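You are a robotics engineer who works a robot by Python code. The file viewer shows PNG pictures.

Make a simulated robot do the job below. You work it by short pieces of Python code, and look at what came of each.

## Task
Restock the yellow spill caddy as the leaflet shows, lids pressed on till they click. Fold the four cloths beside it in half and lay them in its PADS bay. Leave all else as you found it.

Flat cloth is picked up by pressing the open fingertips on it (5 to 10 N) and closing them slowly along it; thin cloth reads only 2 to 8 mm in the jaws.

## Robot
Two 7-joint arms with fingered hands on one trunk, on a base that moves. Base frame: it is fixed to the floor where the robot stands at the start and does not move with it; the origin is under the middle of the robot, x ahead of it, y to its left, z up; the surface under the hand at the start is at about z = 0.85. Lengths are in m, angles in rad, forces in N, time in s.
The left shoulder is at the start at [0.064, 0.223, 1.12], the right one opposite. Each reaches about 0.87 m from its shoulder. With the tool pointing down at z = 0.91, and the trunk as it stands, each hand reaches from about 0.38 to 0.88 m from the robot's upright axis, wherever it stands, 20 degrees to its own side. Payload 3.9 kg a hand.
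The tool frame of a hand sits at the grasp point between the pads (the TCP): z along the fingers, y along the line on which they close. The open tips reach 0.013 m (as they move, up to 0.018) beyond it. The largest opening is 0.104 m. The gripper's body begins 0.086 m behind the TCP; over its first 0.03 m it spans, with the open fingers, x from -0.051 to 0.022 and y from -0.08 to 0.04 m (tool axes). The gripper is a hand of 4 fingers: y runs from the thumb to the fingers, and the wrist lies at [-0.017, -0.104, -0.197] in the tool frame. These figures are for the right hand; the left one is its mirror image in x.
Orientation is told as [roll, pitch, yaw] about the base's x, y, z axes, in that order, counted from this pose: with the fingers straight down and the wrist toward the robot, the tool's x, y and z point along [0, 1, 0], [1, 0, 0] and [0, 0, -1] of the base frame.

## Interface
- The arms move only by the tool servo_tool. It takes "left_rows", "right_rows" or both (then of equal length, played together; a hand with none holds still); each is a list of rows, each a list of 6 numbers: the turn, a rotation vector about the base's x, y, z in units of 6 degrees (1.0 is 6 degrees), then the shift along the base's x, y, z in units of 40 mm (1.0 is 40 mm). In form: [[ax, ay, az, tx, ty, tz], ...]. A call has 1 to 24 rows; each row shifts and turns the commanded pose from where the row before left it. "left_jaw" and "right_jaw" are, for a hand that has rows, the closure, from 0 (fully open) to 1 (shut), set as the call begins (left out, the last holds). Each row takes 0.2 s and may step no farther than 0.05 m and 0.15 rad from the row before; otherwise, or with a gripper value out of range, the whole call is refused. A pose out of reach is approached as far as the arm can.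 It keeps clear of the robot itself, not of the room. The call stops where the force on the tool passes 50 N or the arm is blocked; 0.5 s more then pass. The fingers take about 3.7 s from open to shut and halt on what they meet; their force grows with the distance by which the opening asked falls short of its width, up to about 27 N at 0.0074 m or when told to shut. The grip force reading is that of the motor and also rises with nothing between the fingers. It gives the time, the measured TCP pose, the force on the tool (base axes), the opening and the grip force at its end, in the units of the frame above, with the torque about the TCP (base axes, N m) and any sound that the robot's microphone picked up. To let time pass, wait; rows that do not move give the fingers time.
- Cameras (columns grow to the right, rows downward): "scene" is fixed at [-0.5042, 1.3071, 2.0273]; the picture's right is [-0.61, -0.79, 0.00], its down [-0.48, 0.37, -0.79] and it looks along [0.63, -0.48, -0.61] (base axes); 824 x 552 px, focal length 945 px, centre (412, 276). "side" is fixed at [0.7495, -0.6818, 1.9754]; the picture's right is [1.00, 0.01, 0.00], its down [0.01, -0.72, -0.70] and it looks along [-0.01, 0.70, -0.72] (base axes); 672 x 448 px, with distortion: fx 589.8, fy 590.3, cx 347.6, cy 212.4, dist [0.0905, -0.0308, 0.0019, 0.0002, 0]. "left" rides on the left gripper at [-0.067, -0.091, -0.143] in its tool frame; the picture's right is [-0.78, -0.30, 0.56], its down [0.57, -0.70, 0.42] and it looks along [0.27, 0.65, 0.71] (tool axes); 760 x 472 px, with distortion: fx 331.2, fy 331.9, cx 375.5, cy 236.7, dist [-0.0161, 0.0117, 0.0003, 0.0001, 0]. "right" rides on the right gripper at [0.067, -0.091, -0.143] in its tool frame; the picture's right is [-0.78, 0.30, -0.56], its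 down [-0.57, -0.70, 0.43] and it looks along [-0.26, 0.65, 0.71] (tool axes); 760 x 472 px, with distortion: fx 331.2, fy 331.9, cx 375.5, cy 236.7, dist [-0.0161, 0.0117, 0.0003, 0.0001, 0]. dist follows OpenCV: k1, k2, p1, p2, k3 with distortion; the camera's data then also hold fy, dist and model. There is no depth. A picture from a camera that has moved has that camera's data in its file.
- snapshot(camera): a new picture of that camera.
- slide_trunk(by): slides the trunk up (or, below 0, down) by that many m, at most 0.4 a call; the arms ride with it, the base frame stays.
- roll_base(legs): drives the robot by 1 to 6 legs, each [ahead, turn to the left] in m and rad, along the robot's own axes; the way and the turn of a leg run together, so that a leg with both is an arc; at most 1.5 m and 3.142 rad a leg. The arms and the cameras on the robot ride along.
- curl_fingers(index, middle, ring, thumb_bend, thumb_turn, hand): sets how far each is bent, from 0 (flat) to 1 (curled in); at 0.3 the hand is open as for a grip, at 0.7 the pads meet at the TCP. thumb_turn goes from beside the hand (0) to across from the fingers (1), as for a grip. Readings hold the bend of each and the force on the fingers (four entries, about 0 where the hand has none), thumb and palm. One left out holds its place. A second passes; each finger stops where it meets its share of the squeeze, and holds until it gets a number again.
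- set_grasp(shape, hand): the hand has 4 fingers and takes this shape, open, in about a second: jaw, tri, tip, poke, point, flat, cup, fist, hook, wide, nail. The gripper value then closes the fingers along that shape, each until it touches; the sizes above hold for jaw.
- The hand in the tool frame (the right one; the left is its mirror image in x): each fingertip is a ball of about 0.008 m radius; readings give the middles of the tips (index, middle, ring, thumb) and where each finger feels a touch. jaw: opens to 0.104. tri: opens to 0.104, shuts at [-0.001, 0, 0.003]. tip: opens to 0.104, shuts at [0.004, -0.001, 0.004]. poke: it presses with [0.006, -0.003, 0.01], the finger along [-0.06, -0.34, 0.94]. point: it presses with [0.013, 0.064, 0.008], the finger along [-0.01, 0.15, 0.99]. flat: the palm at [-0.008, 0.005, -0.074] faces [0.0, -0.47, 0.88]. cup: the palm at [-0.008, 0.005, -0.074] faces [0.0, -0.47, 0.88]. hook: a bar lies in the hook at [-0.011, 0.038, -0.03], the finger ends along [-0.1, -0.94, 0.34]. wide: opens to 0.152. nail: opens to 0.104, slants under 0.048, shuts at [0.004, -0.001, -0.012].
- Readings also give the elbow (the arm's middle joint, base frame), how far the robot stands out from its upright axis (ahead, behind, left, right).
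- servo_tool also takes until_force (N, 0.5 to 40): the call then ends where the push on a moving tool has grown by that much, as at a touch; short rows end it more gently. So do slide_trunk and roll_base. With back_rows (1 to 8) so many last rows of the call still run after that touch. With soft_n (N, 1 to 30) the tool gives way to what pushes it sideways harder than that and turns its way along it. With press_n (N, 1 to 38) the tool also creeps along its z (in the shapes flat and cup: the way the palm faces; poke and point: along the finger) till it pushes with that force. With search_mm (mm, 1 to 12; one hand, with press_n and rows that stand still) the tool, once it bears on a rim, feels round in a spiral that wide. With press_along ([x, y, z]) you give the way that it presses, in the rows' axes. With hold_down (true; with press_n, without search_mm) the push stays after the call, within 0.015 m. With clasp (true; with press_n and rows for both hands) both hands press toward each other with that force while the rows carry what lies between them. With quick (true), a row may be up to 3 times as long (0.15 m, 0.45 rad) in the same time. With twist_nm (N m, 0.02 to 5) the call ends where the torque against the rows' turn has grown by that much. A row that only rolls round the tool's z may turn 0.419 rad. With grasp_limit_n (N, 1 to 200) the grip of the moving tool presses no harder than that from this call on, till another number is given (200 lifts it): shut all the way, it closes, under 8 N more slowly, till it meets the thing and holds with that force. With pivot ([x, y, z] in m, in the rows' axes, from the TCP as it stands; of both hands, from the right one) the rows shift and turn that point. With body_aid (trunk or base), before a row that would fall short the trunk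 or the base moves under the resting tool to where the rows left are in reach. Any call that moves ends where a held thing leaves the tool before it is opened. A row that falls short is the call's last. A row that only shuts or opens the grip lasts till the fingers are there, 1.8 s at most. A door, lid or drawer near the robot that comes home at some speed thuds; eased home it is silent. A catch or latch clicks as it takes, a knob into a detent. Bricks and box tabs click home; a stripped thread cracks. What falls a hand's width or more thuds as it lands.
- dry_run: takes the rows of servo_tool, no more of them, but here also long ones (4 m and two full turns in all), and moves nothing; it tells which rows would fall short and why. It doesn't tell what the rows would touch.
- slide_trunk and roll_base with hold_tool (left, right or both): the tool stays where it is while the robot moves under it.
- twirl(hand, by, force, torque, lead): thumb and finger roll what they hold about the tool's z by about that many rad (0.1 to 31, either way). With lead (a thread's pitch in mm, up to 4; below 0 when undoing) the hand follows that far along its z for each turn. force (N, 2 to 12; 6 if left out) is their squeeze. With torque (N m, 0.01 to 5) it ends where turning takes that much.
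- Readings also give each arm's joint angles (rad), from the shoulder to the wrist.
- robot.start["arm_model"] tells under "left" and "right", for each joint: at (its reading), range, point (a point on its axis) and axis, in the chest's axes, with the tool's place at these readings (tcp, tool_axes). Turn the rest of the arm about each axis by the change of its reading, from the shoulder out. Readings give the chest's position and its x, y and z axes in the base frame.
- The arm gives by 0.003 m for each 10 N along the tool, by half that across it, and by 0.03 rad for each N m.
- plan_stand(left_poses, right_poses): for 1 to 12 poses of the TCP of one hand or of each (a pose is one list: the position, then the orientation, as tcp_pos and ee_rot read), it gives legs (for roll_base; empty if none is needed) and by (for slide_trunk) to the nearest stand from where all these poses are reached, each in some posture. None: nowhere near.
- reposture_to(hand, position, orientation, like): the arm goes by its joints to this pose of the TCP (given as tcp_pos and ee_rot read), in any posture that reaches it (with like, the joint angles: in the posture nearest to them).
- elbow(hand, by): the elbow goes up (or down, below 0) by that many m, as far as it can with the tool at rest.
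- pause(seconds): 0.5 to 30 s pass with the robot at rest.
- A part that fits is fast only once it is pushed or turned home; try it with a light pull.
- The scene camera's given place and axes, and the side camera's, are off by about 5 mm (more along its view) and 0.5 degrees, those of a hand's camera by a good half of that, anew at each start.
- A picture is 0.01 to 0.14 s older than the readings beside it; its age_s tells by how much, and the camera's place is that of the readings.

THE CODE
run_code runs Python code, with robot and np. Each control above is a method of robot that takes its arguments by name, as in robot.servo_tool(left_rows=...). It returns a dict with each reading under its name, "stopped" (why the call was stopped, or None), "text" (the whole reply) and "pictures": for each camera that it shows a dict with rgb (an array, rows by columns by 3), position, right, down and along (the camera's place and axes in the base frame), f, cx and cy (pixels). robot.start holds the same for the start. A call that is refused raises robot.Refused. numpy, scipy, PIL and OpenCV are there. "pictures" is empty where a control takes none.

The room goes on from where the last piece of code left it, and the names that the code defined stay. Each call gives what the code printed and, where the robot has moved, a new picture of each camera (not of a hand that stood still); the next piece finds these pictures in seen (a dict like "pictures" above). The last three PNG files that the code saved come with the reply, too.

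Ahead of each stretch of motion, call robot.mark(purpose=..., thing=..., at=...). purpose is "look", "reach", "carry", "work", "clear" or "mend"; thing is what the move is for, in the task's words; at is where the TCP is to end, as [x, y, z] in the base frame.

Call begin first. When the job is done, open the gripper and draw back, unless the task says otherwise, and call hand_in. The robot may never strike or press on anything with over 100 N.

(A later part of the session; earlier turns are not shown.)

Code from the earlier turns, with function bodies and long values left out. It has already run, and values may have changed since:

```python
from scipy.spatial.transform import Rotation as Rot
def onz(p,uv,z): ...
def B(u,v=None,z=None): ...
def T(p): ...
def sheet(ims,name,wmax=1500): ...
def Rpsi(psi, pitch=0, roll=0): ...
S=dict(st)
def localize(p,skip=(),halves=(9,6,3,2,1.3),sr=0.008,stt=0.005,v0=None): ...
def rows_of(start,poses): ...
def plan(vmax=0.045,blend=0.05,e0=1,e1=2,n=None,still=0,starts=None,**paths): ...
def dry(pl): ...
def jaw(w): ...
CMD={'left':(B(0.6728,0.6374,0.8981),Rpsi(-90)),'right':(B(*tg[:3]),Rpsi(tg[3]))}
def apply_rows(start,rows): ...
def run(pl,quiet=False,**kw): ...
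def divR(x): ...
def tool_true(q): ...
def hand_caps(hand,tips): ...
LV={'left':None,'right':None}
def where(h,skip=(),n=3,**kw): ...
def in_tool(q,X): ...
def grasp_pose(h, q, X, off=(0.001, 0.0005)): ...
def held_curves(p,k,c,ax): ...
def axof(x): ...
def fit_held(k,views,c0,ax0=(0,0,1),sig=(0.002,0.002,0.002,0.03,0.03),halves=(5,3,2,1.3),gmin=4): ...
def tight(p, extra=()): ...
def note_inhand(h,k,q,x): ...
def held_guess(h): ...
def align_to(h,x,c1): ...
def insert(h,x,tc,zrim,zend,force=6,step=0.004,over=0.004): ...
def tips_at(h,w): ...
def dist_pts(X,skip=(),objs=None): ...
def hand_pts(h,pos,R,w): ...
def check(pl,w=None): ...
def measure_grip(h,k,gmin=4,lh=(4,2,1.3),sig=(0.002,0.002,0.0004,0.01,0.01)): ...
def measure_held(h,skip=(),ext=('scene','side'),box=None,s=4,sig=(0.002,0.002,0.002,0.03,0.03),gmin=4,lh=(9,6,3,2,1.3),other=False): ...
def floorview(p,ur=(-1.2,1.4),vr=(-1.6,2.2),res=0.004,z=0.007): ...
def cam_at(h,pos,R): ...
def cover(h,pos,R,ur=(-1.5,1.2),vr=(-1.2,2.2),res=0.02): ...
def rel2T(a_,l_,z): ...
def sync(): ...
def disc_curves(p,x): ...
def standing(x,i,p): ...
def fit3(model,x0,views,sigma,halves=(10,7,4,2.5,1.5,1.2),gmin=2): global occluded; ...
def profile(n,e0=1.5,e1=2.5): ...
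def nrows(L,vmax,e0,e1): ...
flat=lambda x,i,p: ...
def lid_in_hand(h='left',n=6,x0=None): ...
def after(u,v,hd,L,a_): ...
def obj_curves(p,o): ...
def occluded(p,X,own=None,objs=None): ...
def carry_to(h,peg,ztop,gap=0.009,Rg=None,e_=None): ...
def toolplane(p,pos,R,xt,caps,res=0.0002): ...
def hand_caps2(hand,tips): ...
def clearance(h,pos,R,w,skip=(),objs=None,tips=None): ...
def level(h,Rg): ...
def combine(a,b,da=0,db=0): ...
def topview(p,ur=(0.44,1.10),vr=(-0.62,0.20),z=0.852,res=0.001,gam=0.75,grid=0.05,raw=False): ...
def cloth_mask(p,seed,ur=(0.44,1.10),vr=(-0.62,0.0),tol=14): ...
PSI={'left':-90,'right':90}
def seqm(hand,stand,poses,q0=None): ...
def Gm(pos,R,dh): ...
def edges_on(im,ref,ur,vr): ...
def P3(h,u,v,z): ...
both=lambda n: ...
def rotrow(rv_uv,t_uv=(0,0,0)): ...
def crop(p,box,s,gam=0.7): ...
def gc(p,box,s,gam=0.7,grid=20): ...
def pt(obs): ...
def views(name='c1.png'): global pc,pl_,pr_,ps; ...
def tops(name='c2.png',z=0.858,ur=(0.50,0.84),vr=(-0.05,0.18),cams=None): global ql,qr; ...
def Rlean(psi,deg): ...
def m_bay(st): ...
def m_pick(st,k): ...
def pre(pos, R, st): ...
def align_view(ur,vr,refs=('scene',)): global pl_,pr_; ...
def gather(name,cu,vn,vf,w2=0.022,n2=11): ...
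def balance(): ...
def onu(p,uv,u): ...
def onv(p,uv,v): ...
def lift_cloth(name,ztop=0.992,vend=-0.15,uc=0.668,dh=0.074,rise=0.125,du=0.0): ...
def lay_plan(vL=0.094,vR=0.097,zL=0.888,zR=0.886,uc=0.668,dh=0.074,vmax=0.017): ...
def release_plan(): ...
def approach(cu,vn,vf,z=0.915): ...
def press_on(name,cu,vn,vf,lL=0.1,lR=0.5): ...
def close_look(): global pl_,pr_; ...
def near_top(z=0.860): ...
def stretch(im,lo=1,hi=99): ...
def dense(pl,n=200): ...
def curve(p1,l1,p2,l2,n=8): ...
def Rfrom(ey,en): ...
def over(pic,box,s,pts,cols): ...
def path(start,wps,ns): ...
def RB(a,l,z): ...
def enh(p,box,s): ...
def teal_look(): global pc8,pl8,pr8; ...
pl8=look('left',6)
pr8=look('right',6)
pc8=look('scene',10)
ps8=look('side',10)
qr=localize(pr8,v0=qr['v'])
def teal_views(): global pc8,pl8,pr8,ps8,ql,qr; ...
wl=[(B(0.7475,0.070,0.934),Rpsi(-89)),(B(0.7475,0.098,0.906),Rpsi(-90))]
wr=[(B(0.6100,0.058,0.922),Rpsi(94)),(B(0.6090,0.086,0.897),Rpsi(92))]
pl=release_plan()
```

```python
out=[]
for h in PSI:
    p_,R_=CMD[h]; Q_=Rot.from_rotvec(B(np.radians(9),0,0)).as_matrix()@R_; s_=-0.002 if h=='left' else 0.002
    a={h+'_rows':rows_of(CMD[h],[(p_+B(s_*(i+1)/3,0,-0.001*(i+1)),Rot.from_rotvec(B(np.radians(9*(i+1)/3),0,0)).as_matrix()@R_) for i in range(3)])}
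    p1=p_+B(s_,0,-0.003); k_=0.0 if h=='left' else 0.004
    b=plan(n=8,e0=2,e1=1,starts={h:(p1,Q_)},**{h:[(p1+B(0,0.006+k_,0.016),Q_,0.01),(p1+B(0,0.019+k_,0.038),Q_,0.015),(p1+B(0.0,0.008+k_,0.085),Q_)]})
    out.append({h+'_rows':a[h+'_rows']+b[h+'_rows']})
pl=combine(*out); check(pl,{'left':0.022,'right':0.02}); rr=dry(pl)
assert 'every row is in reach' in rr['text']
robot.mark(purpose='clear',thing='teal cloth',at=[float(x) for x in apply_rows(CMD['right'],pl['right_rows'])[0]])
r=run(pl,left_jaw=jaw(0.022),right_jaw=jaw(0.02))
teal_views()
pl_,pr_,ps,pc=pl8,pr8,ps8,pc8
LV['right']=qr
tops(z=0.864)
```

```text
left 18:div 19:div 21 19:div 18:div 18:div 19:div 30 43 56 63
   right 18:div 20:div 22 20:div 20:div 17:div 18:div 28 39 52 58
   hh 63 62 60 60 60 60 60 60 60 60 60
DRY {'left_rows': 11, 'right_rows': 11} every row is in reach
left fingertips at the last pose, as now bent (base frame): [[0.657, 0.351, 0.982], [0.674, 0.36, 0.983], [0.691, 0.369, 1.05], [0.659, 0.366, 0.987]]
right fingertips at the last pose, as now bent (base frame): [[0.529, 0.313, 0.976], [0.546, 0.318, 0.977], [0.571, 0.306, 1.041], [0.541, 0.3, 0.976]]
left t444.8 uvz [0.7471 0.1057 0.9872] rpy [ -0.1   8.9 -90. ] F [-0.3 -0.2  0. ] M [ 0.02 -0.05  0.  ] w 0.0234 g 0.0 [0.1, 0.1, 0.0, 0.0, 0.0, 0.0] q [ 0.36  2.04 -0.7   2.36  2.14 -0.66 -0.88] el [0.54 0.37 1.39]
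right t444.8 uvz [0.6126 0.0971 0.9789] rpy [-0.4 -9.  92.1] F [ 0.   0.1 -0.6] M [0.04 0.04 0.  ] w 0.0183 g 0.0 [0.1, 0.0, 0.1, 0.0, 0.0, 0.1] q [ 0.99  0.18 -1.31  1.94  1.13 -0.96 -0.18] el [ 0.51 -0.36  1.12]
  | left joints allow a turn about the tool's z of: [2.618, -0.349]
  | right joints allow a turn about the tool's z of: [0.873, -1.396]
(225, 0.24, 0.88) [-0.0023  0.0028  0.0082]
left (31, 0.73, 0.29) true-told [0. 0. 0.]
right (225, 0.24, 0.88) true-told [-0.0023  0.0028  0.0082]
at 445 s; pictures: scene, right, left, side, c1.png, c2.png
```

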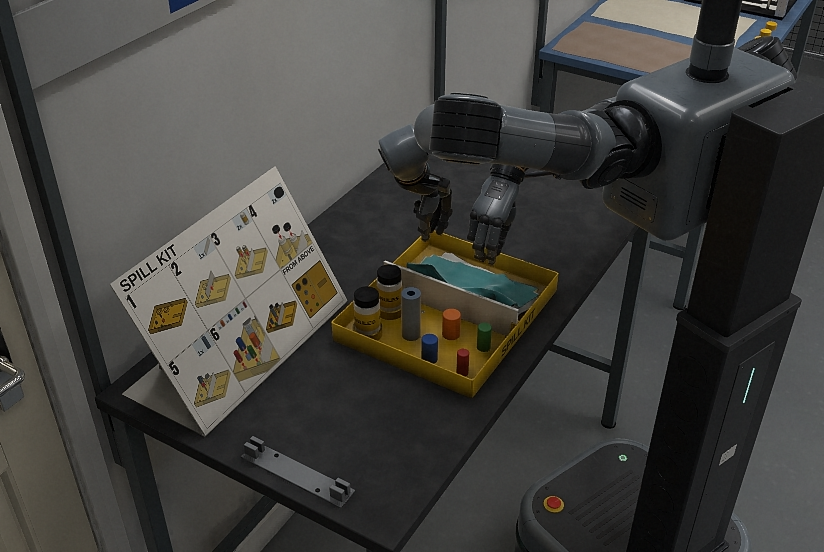

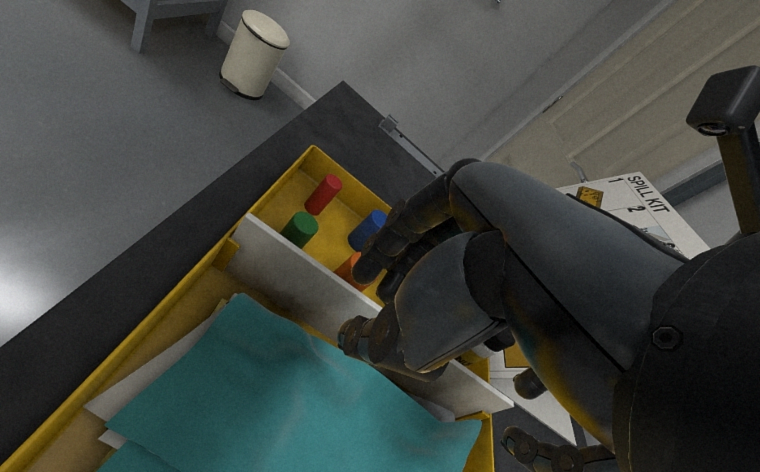

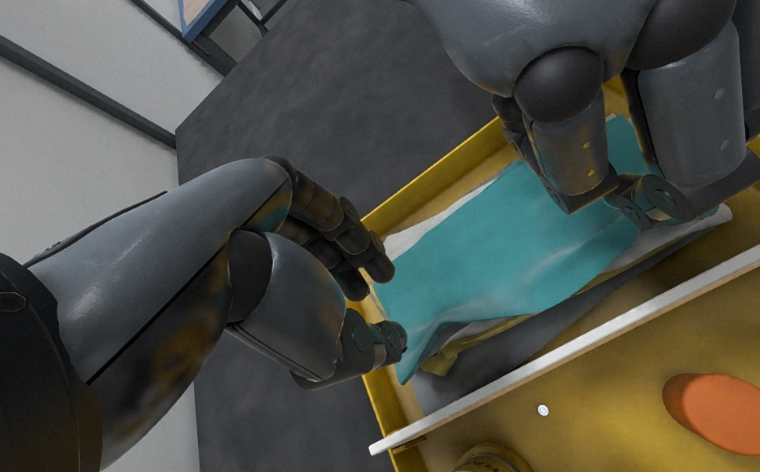

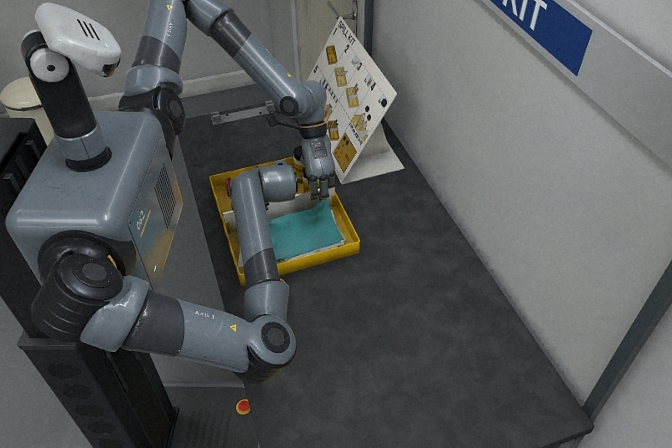

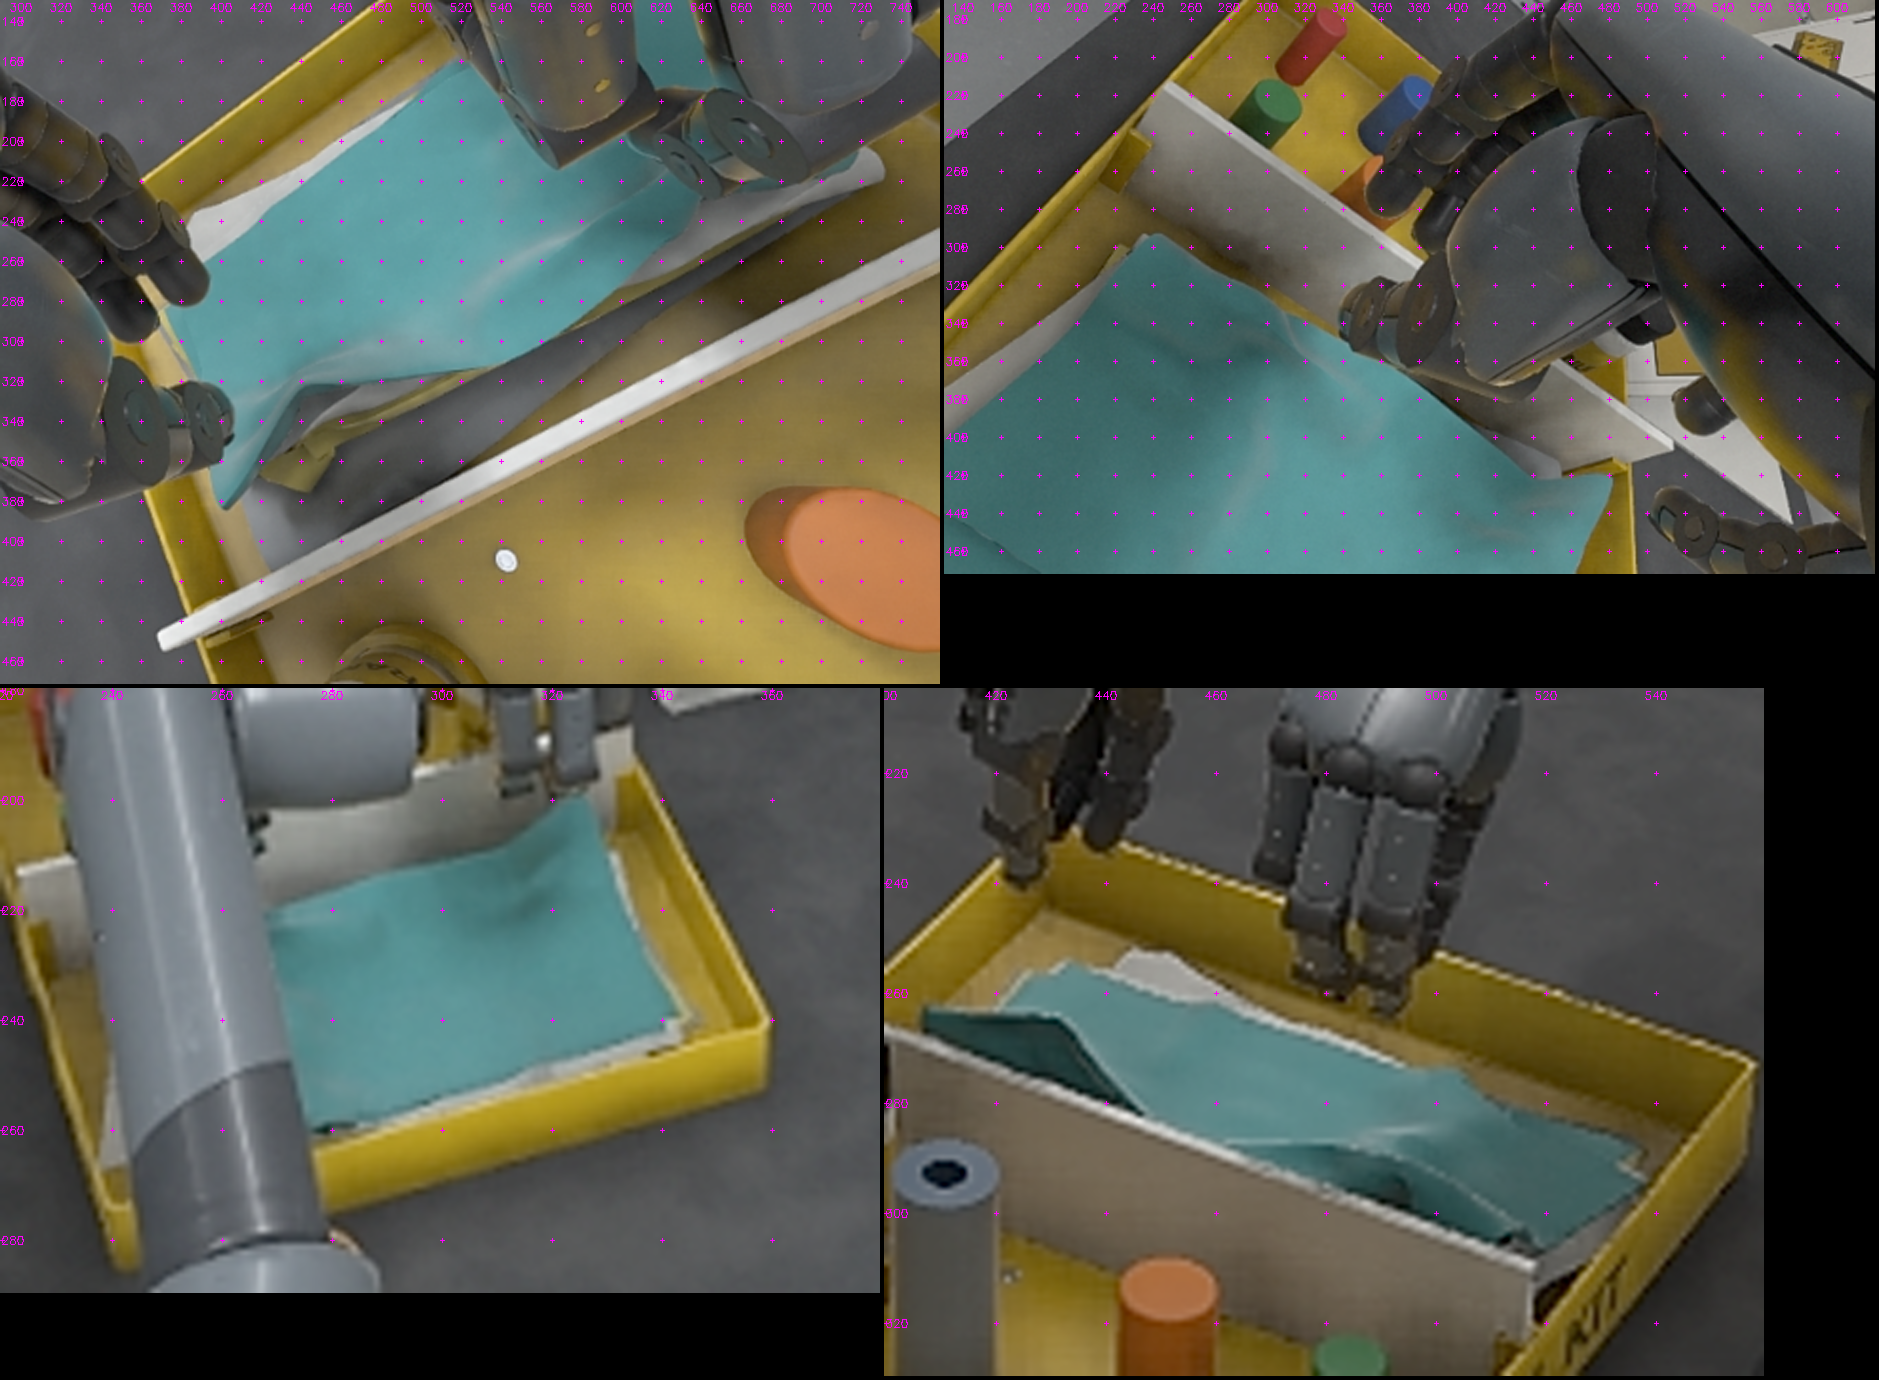

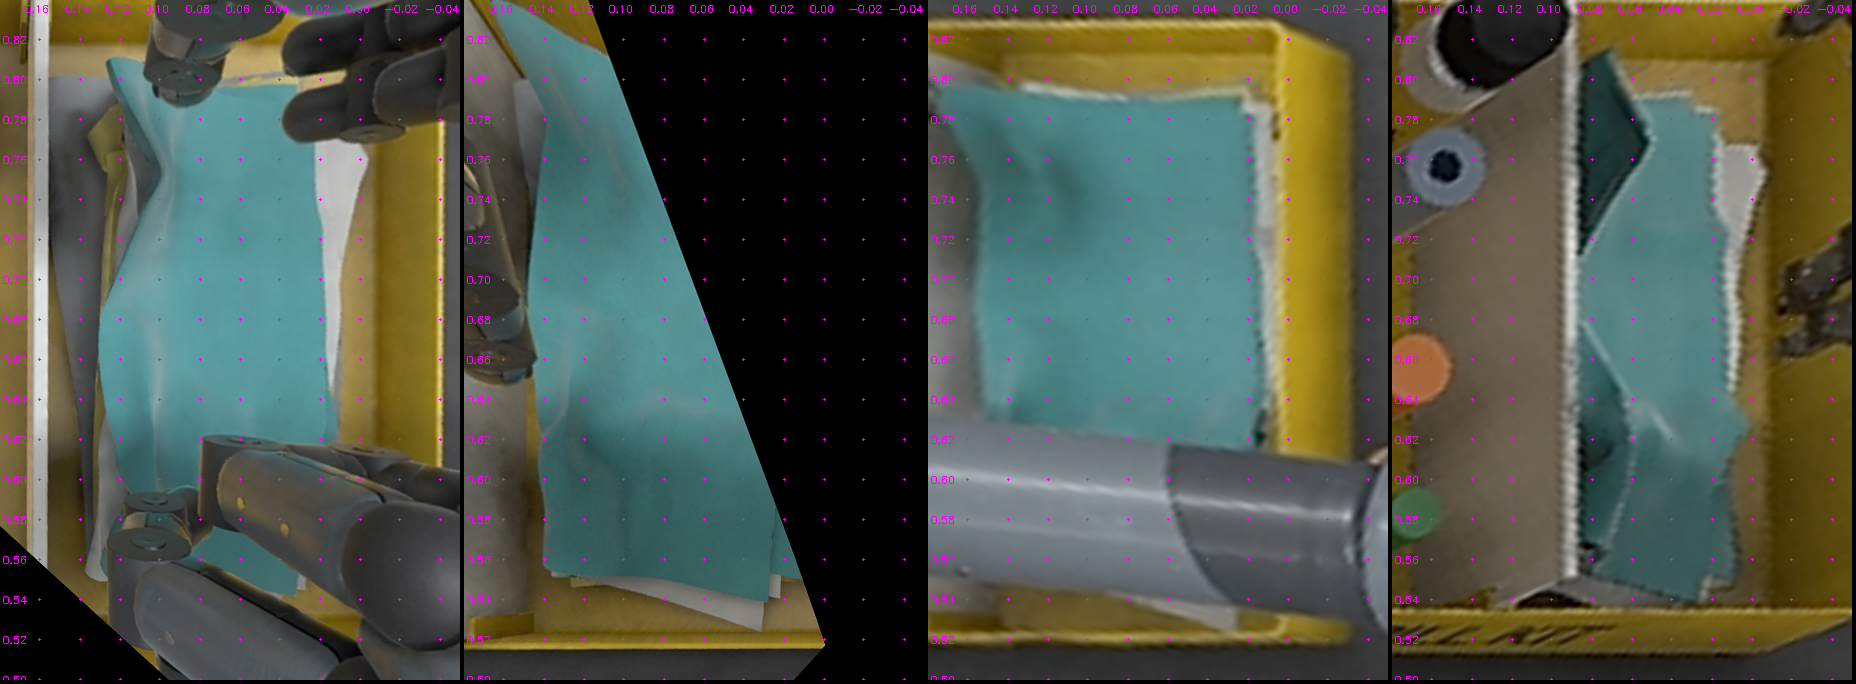

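```python
ql=localize(pl8,v0=np.r_[B(-0.01,0.003,0),B(-0.003,-0.003,0)]); print(ql['q'],T(tool_true(ql)[0]-ql['tcp']))
print('far fold end'); pt([(qr,(481,421)),(pc8,(406.5,263))]); pt([(qr,(481,421)),(pl8,(402,383))]); pt([(qr,(481,421)),(ql,(402,383))])
print('far hump'); pt([(qr,(441,421)),(pc8,(431,264.5))]); pt([(pl8,(441,321)),(pc8,(431,264.5))])
print('near fold end'); pt([(qr,(241,293)),(pc8,(515,303.5))])
print('near hump'); pt([(qr,(305,333)),(pc8,(492,287))])
sheet([enh(pl8,(370,190,740,420),2.5),enh(qr,(200,270,500,472),3.1),enh(pc8,(395,240,545,320),11)],'c1.png',1900)
```

```text
(145, 0.18, 0.87) [-0.0039 -0.0034 -0.0042]
far fold end
[0.7815 0.1293 0.9135] [[-0.2, -0.0], [-0.2, -0.3]]
[0.7885 0.1332 0.9082] [[0.3, 0.3], [0.4, 0.1]]
[0.781  0.13   0.9128] [[-1.2, -0.9], [-1.4, -0.2]]
far hump
[0.7361 0.109  0.9128] [[0.2, 0.0], [0.3, 0.4]]
[0.7393 0.1113 0.9147] [[0.4, -0.5], [-1.7, -0.3]]
near fold end
[0.5543 0.1165 0.8993] [[-1.1, -0.4], [-3.2, -1.1]]
near hump
[0.6046 0.1088 0.9129] [[-0.6, -0.2], [-1.5, -0.9]]
at 445 s; pictures: c1.png
```

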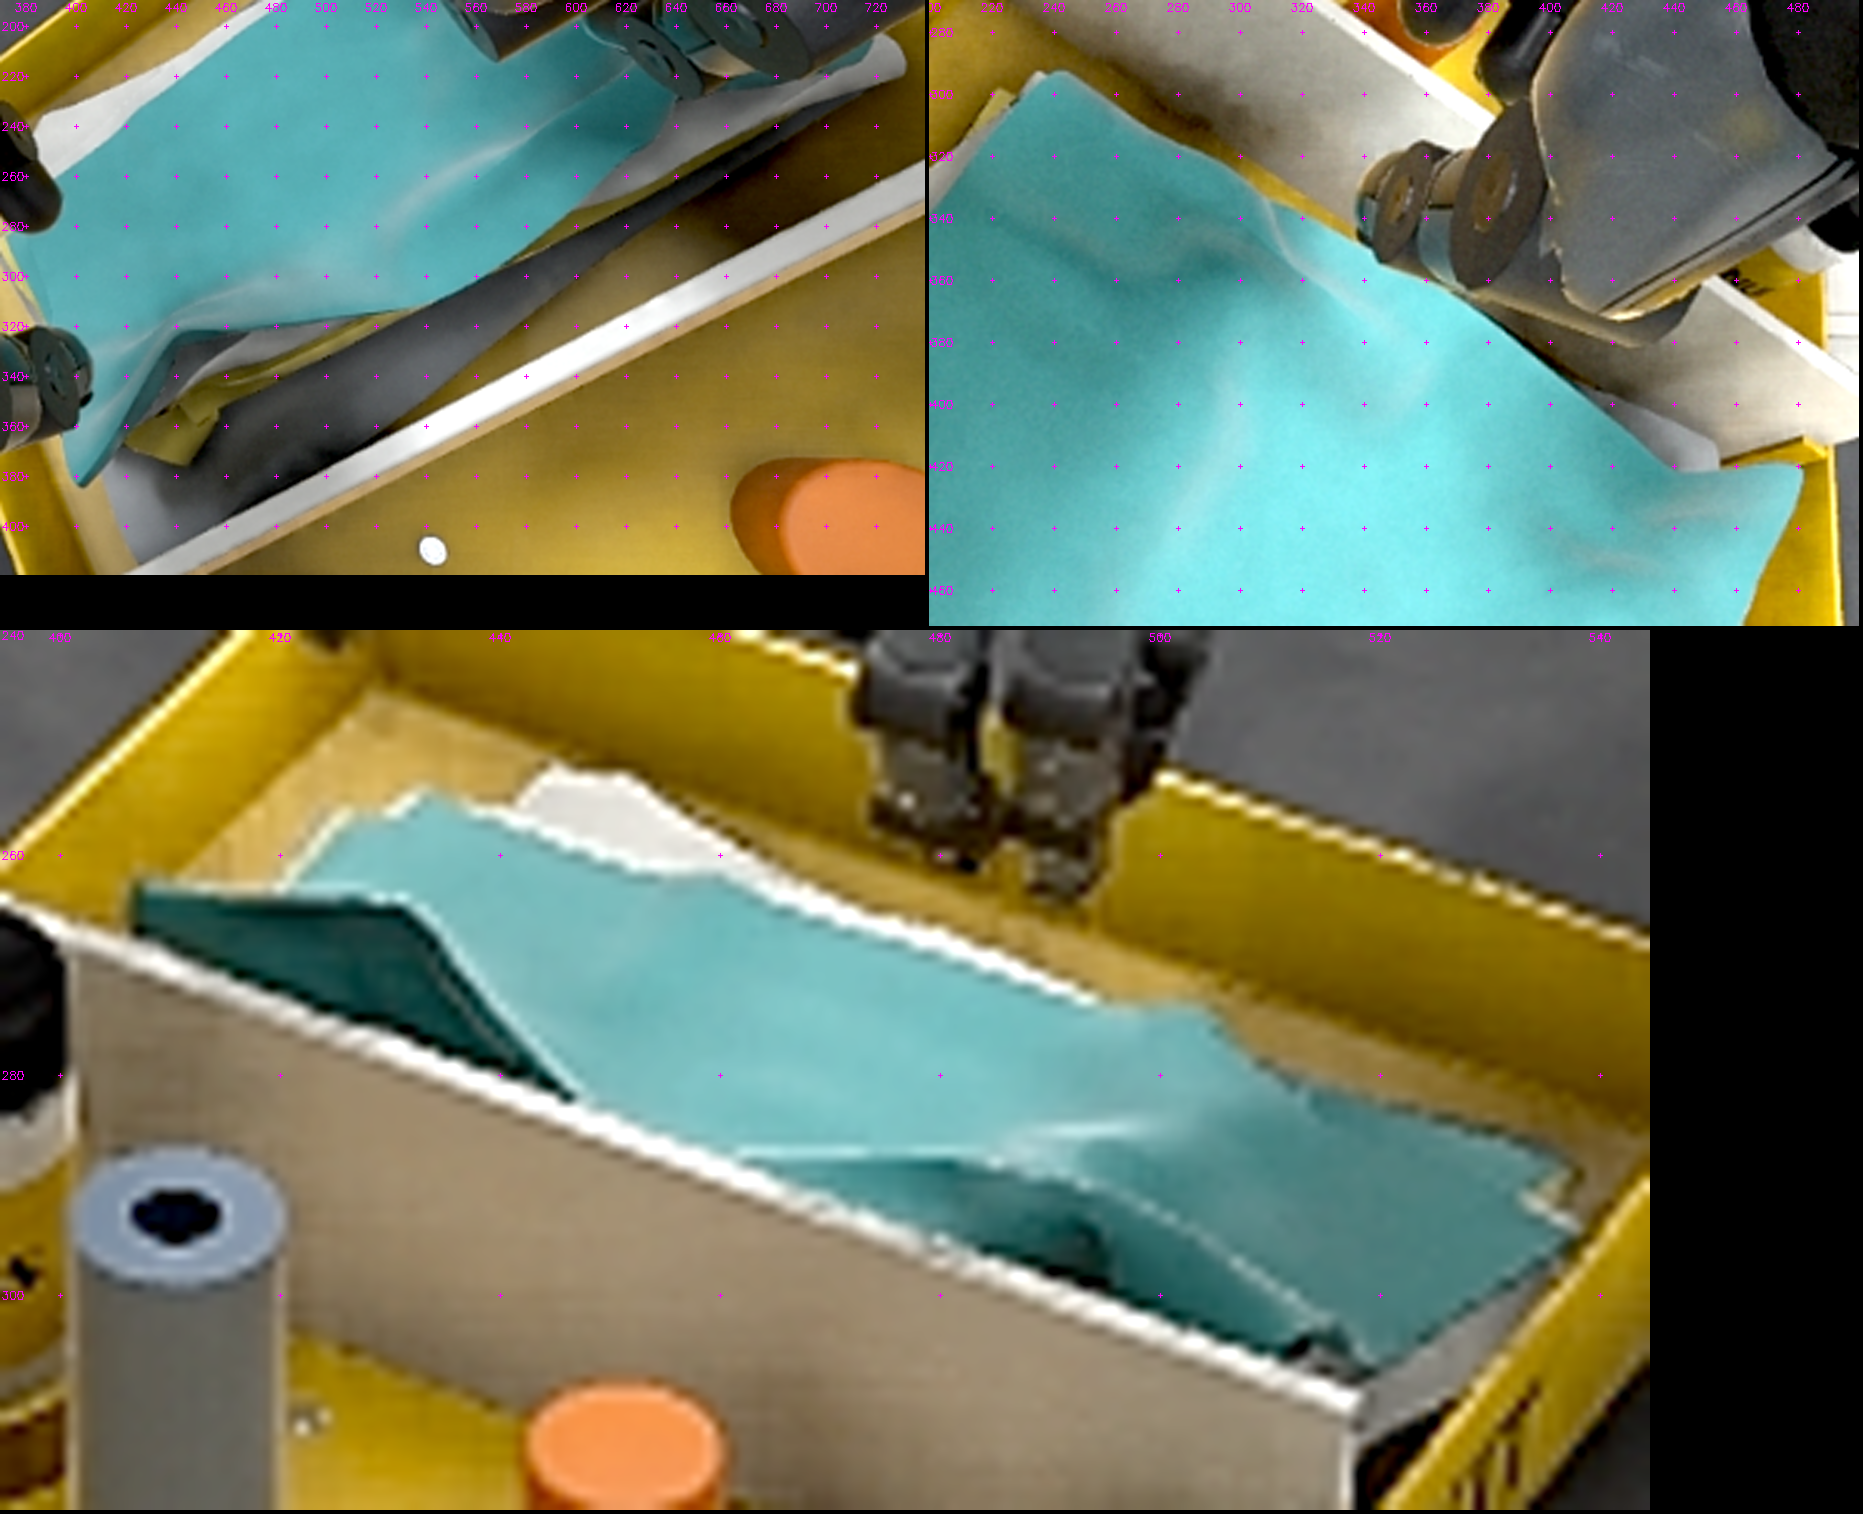

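```python
def pat_plan(tl=22,vL=0.125,vR=0.118,zL=0.890,zR=0.879):
    wl=[(B(0.757,vL-0.028,zL+0.052),Rlean(-90,tl)),(B(0.757,vL-0.013,zL+0.024),Rlean(-90,tl)),(B(0.757,vL,zL),Rlean(-90,tl))]
    wr=[(B(0.608,vR-0.028,zR+0.052),Rlean(90,tl)),(B(0.608,vR-0.013,zR+0.024),Rlean(90,tl)),(B(0.608,vR,zR),Rlean(90,tl))]
    ns=[4,2,4]
    return {'left_rows':rows_of(CMD['left'],path(CMD['left'],wl,ns)),'right_rows':rows_of(CMD['right'],path(CMD['right'],wr,ns))}
for tl in (15,22,28):
    pl=pat_plan(tl); print(tl); check(pl,{'left':0.006,'right':0.006}); rr=dry(pl)
```

```text
15
   left 62 55 47 42 30 16:div 10:div 5:div 2:div 1:div
   right 59 52 44 37 26 14:div 6:div 0:div -3:div -5:div
   hh 63 65 68 69 69 69 69 69 69 69
DRY {'left_rows': 10, 'right_rows': 10} every row is in reach
left fingertips at the last pose, as now bent (base frame): [[0.664, 0.366, 0.88], [0.681, 0.372, 0.88], [0.696, 0.388, 0.942], [0.658, 0.402, 0.891]]
right fingertips at the last pose, as now bent (base frame): [[0.515, 0.34, 0.879], [0.532, 0.346, 0.879], [0.564, 0.317, 0.929], [0.535, 0.309, 0.871]]
22
   left 62 55 48 42 32 19:div 12:div 8:div 5:div 4:div
   right 59 53 46 40 29 18:div 12:div 5:div 2:div 0:div
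   hh 63 65 68 69 69 69 69 69 69 69
DRY {'left_rows': 10, 'right_rows': 10} every row is in reach
left fingertips at the last pose, as now bent (base frame): [[0.663, 0.367, 0.878], [0.681, 0.373, 0.877], [0.698, 0.382, 0.941], [0.659, 0.402, 0.894]]
right fingertips at the last pose, as now bent (base frame): [[0.515, 0.34, 0.882], [0.532, 0.346, 0.882], [0.566, 0.311, 0.926], [0.534, 0.31, 0.869]]
28
   left 62 56 49 43 33 22 15:div 10:div 7:div 6:div
   right 59 53 48 42 31 21 16:div 10:div 6:div 5:div
   hh 62 65 68 69 69 69 69 69 69 69
DRY {'left_rows': 10, 'right_rows': 10} every row is in reach
left fingertips at the last pose, as now bent (base frame): [[0.663, 0.368, 0.876], [0.681, 0.375, 0.876], [0.7, 0.377, 0.939], [0.659, 0.401, 0.896]]
right fingertips at the last pose, as now bent (base frame): [[0.515, 0.339, 0.883], [0.533, 0.346, 0.883], [0.568, 0.306, 0.923], [0.534, 0.311, 0.867]]
at 445 s; pictures: scene, side
```

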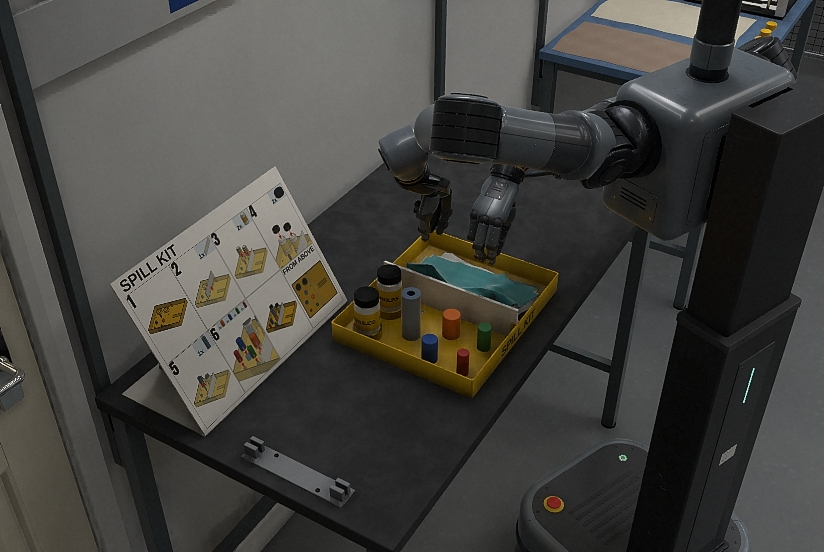

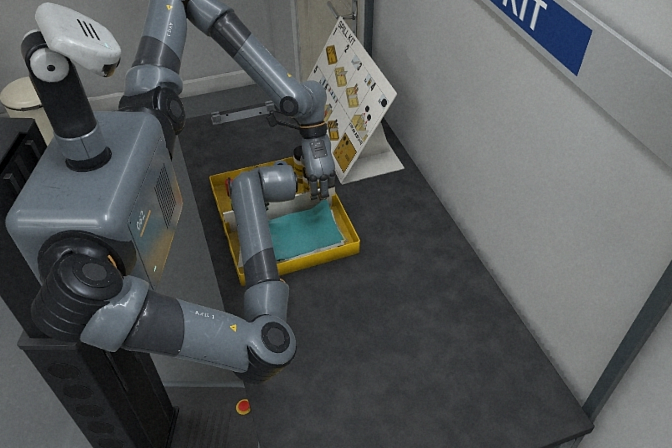

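```python
pl=pat_plan(27,vL=0.121,vR=0.110,zL=0.8915,zR=0.8795); check(pl,{'left':0.006,'right':0.006}); rr=robot.dry_run(**pl); print(rr['text'][:60])
assert 'every row is in reach' in rr['text']
robot.mark(purpose='work',thing='teal cloth',at=[float(x) for x in apply_rows(CMD['right'],pl['right_rows'])[0]])
r=run(pl,left_jaw=jaw(0.006),right_jaw=jaw(0.006))
teal_views()
```

```text
left 63 58 52 47 37 26 19:div 14:div 11:div 10:div
   right 60 56 53 49 39 29 23 17:div 13:div 12:div
   hh 62 67 70 71 71 71 71 71 71 71
every row is in reach
left fingertips at the last pose, as n
left t447.1 uvz [0.7584 0.1205 0.8905] rpy [  0.   27.  -89.9] F [-0.2 -0.3  0.5] M [ 0.05 -0.05 -0.01] w 0.0054 g 0.1 [0.0, 0.0, 0.1, 0.0, 0.1, 0.0] q [ 0.32  1.62 -0.83  2.26  1.34 -0.97 -0.41] el [0.58 0.37 1.27]
right t447.1 uvz [0.6096 0.1093 0.8786] rpy [ -0.1 -27.   90.2] F [-0.  -0.3 -0.5] M [0.06 0.02 0.  ] w 0.0051 g 0.0 [0.0, 0.0, 0.0, 0.1, 0.0, 0.0] q [ 0.72  0.22 -1.4   1.77  1.29 -0.57 -0.64] el [ 0.45 -0.37  1.05]
  | left joints allow a turn about the tool's z of: [2.793, -1.222]
  | right joints allow a turn about the tool's z of: [1.222, -1.396]
(83, 0.26, 0.76) [-0.001  -0.0001  0.0096]
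at 447 s; pictures: scene, right, left, side, c1.png
```

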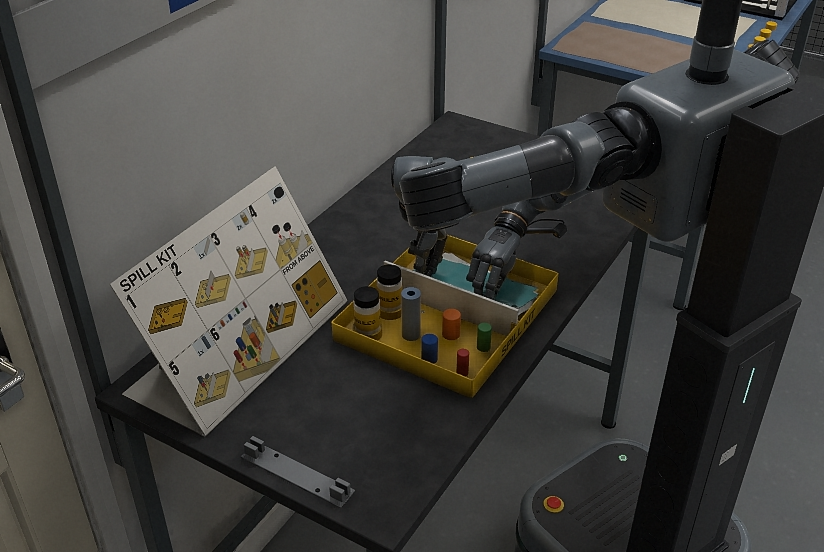

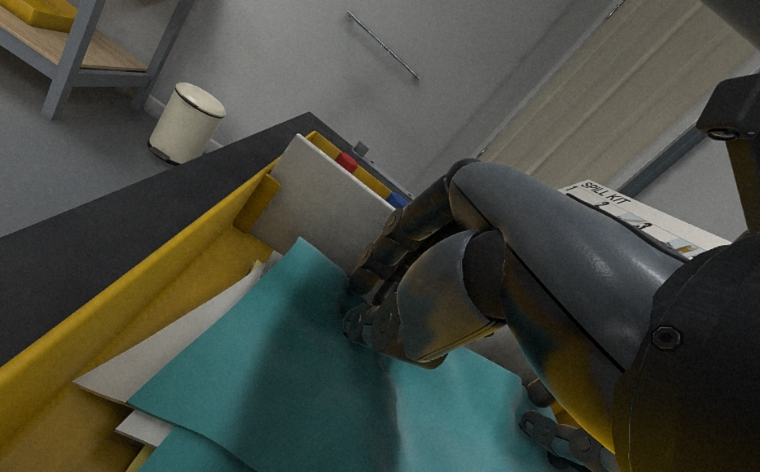

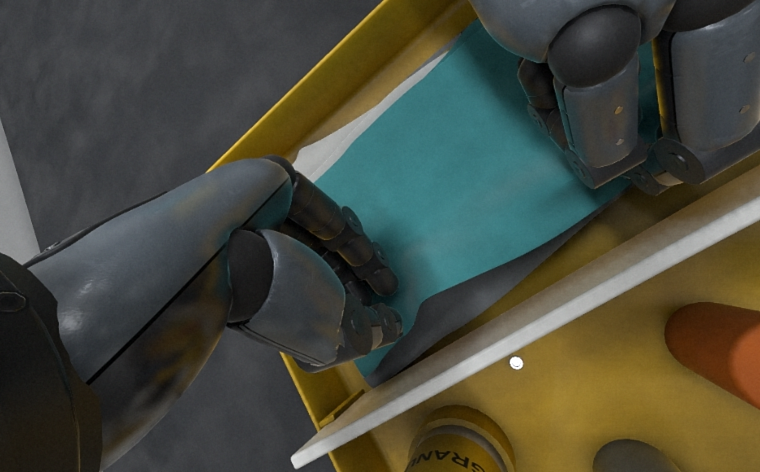

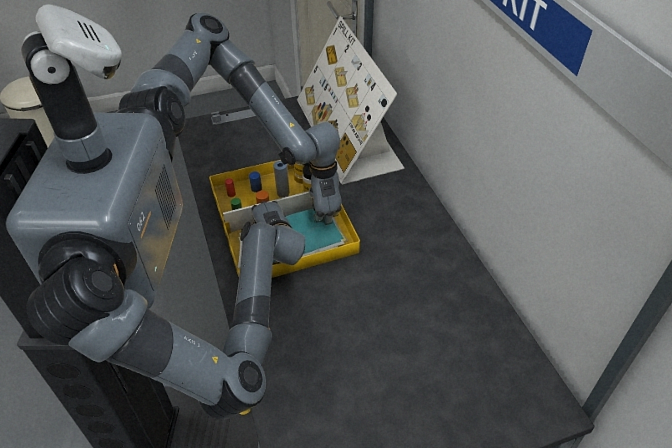

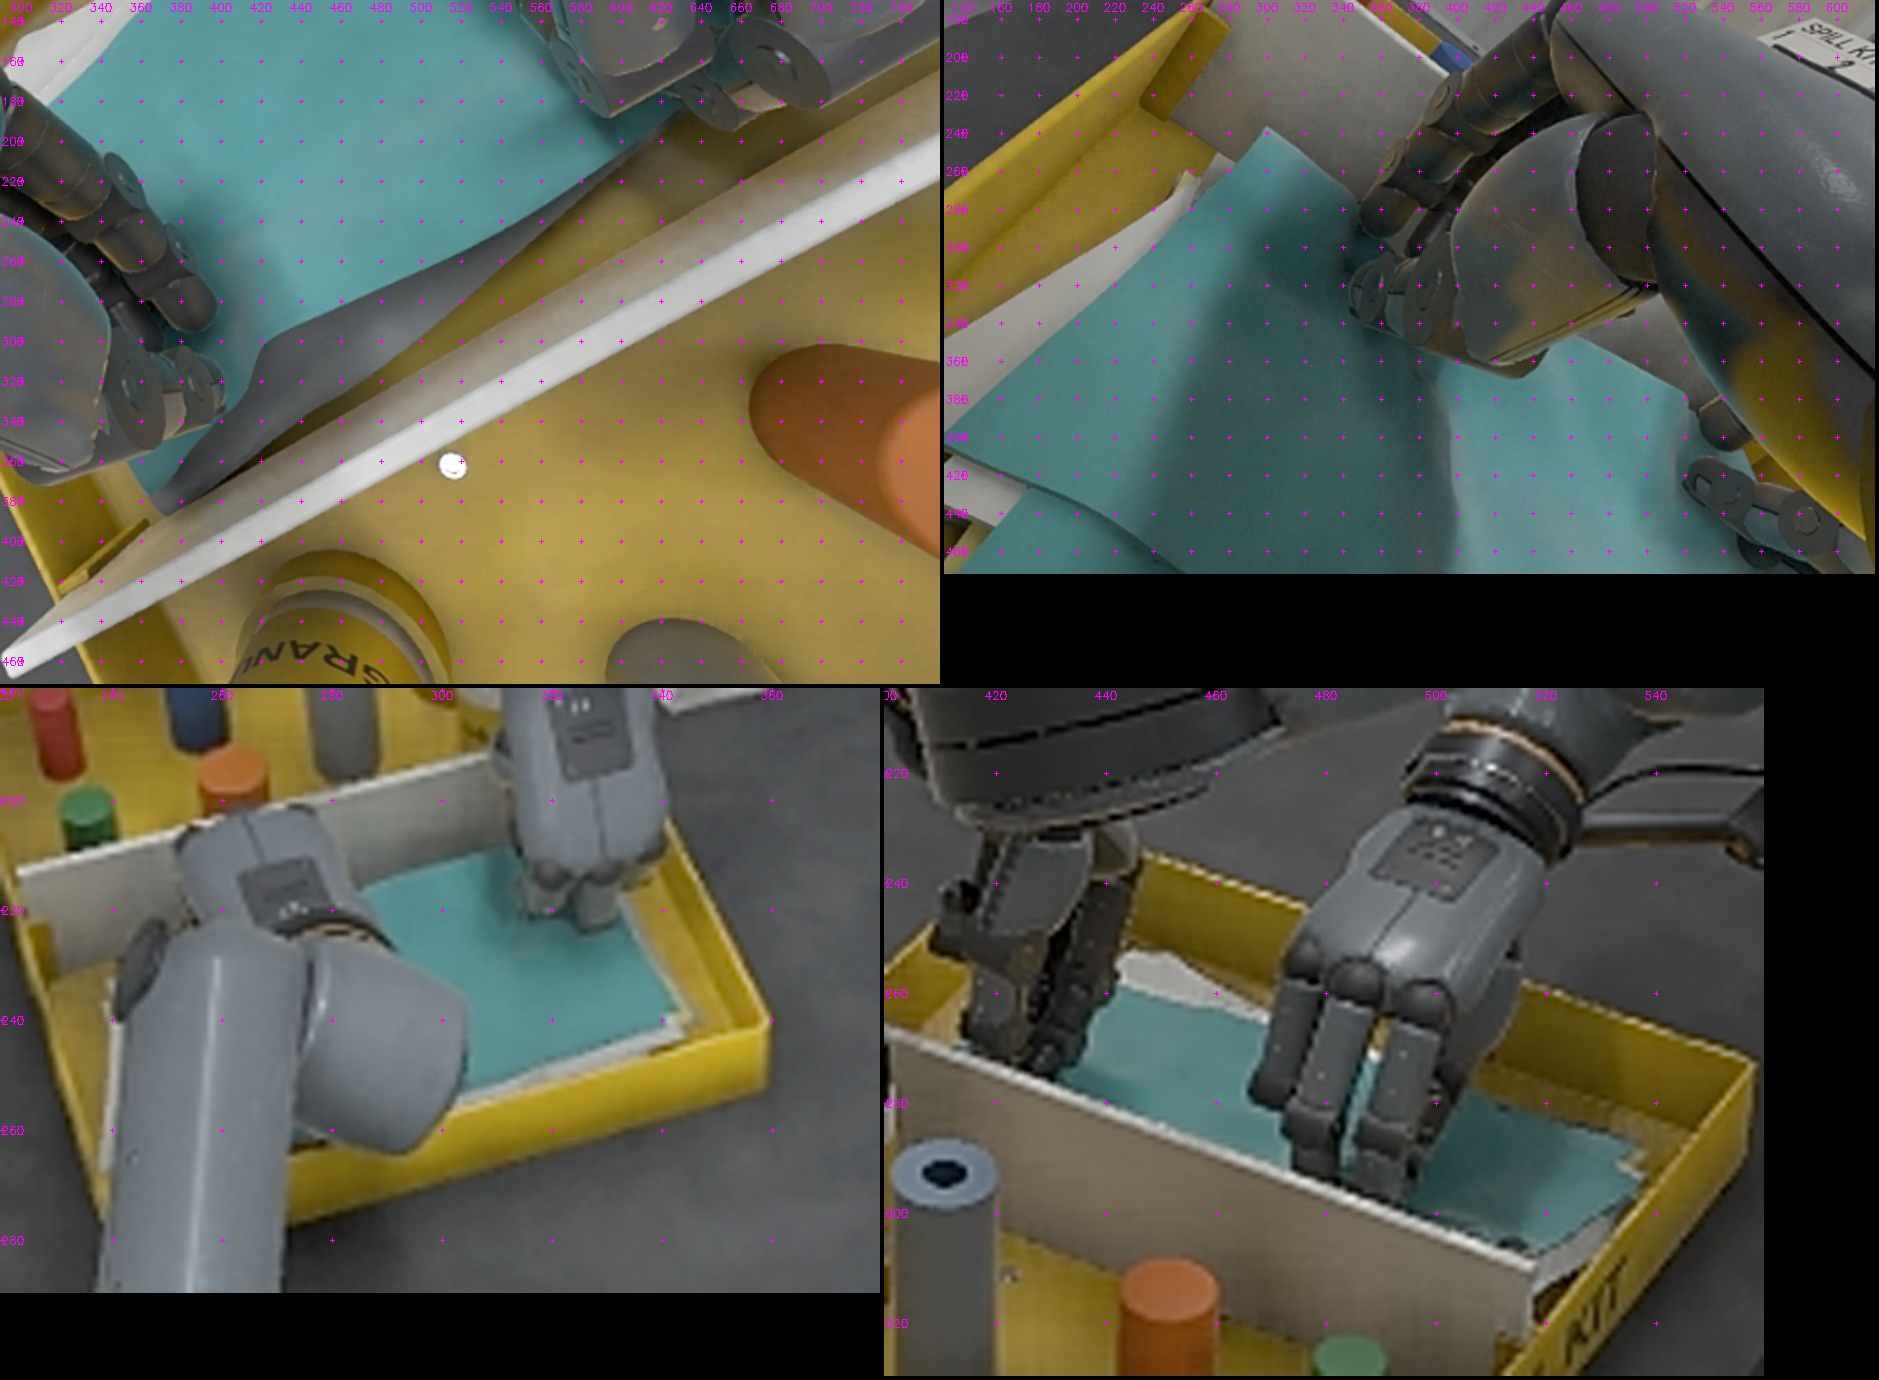

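```python
robot.mark(purpose='work',thing='teal cloth',at=[float(x) for x in CMD['right'][0]+B(0,0,-0.012)])
rowL=list(np.r_[0,0,0,B(0,-0.0003,-0.0028)/0.04]); rowR=list(np.r_[0,0,0,B(0,-0.0003,-0.0032)/0.04])
pl={'left_rows':[rowL]*4,'right_rows':[rowR]*4}
check(pl,{'left':0.006,'right':0.006})
r=run(pl,until_force=4.0)
teal_views()
```

```text
left 10:div 10:div 11:div 11:div
   right 12:div 13:div 13:div 13:div
   hh 72 72 72 73
STOPPED: stopped in row 4 (right hand): the force on the tool changed by as much as was asked; the commanded pose now lies on the row's line, as far along as the tool got
left t448.6 uvz [0.7576 0.1191 0.8828] rpy [  0.   27.  -89.9] F [ 0.2 -0.2  1.1] M [ 0.04  0.   -0.01] w 0.0048 g 0.1 [0.0, 0.1, 0.0, 0.0, 0.1, 0.0] q [ 0.32  1.6  -0.85  2.25  1.32 -0.97 -0.41] el [0.58 0.37 1.26]
right t448.6 uvz [0.6096 0.1092 0.8718] rpy [ -0.1 -27.   90.2] F [ 0.2 -0.1  2. ] M [ 0.04 -0.   -0.01] w 0.0057 g 0.1 [0.0, 0.1, 0.1, 0.1, 0.1, 0.0] q [ 0.72  0.22 -1.4   1.75  1.3  -0.56 -0.66] el [ 0.45 -0.37  1.05]
  | left joints allow a turn about the tool's z of: [2.793, -1.222]
  | right joints allow a turn about the tool's z of: [1.222, -1.396]
  | stopped in row 4 (right hand): the force on the tool changed by as much as was asked; the commanded pose now lies on the row's line, as far along as the tool got
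  (left: aim taken from the reading; it differed by [ 0.0006 -0.0007  0.0025])
  (right: aim taken from the reading; it differed by [0.0016 0.0004 0.0051])
(63, 0.19, 0.75) [-0.0009  0.0023  0.009 ]
at 449 s; pictures: scene, right, left, side, c1.png
```

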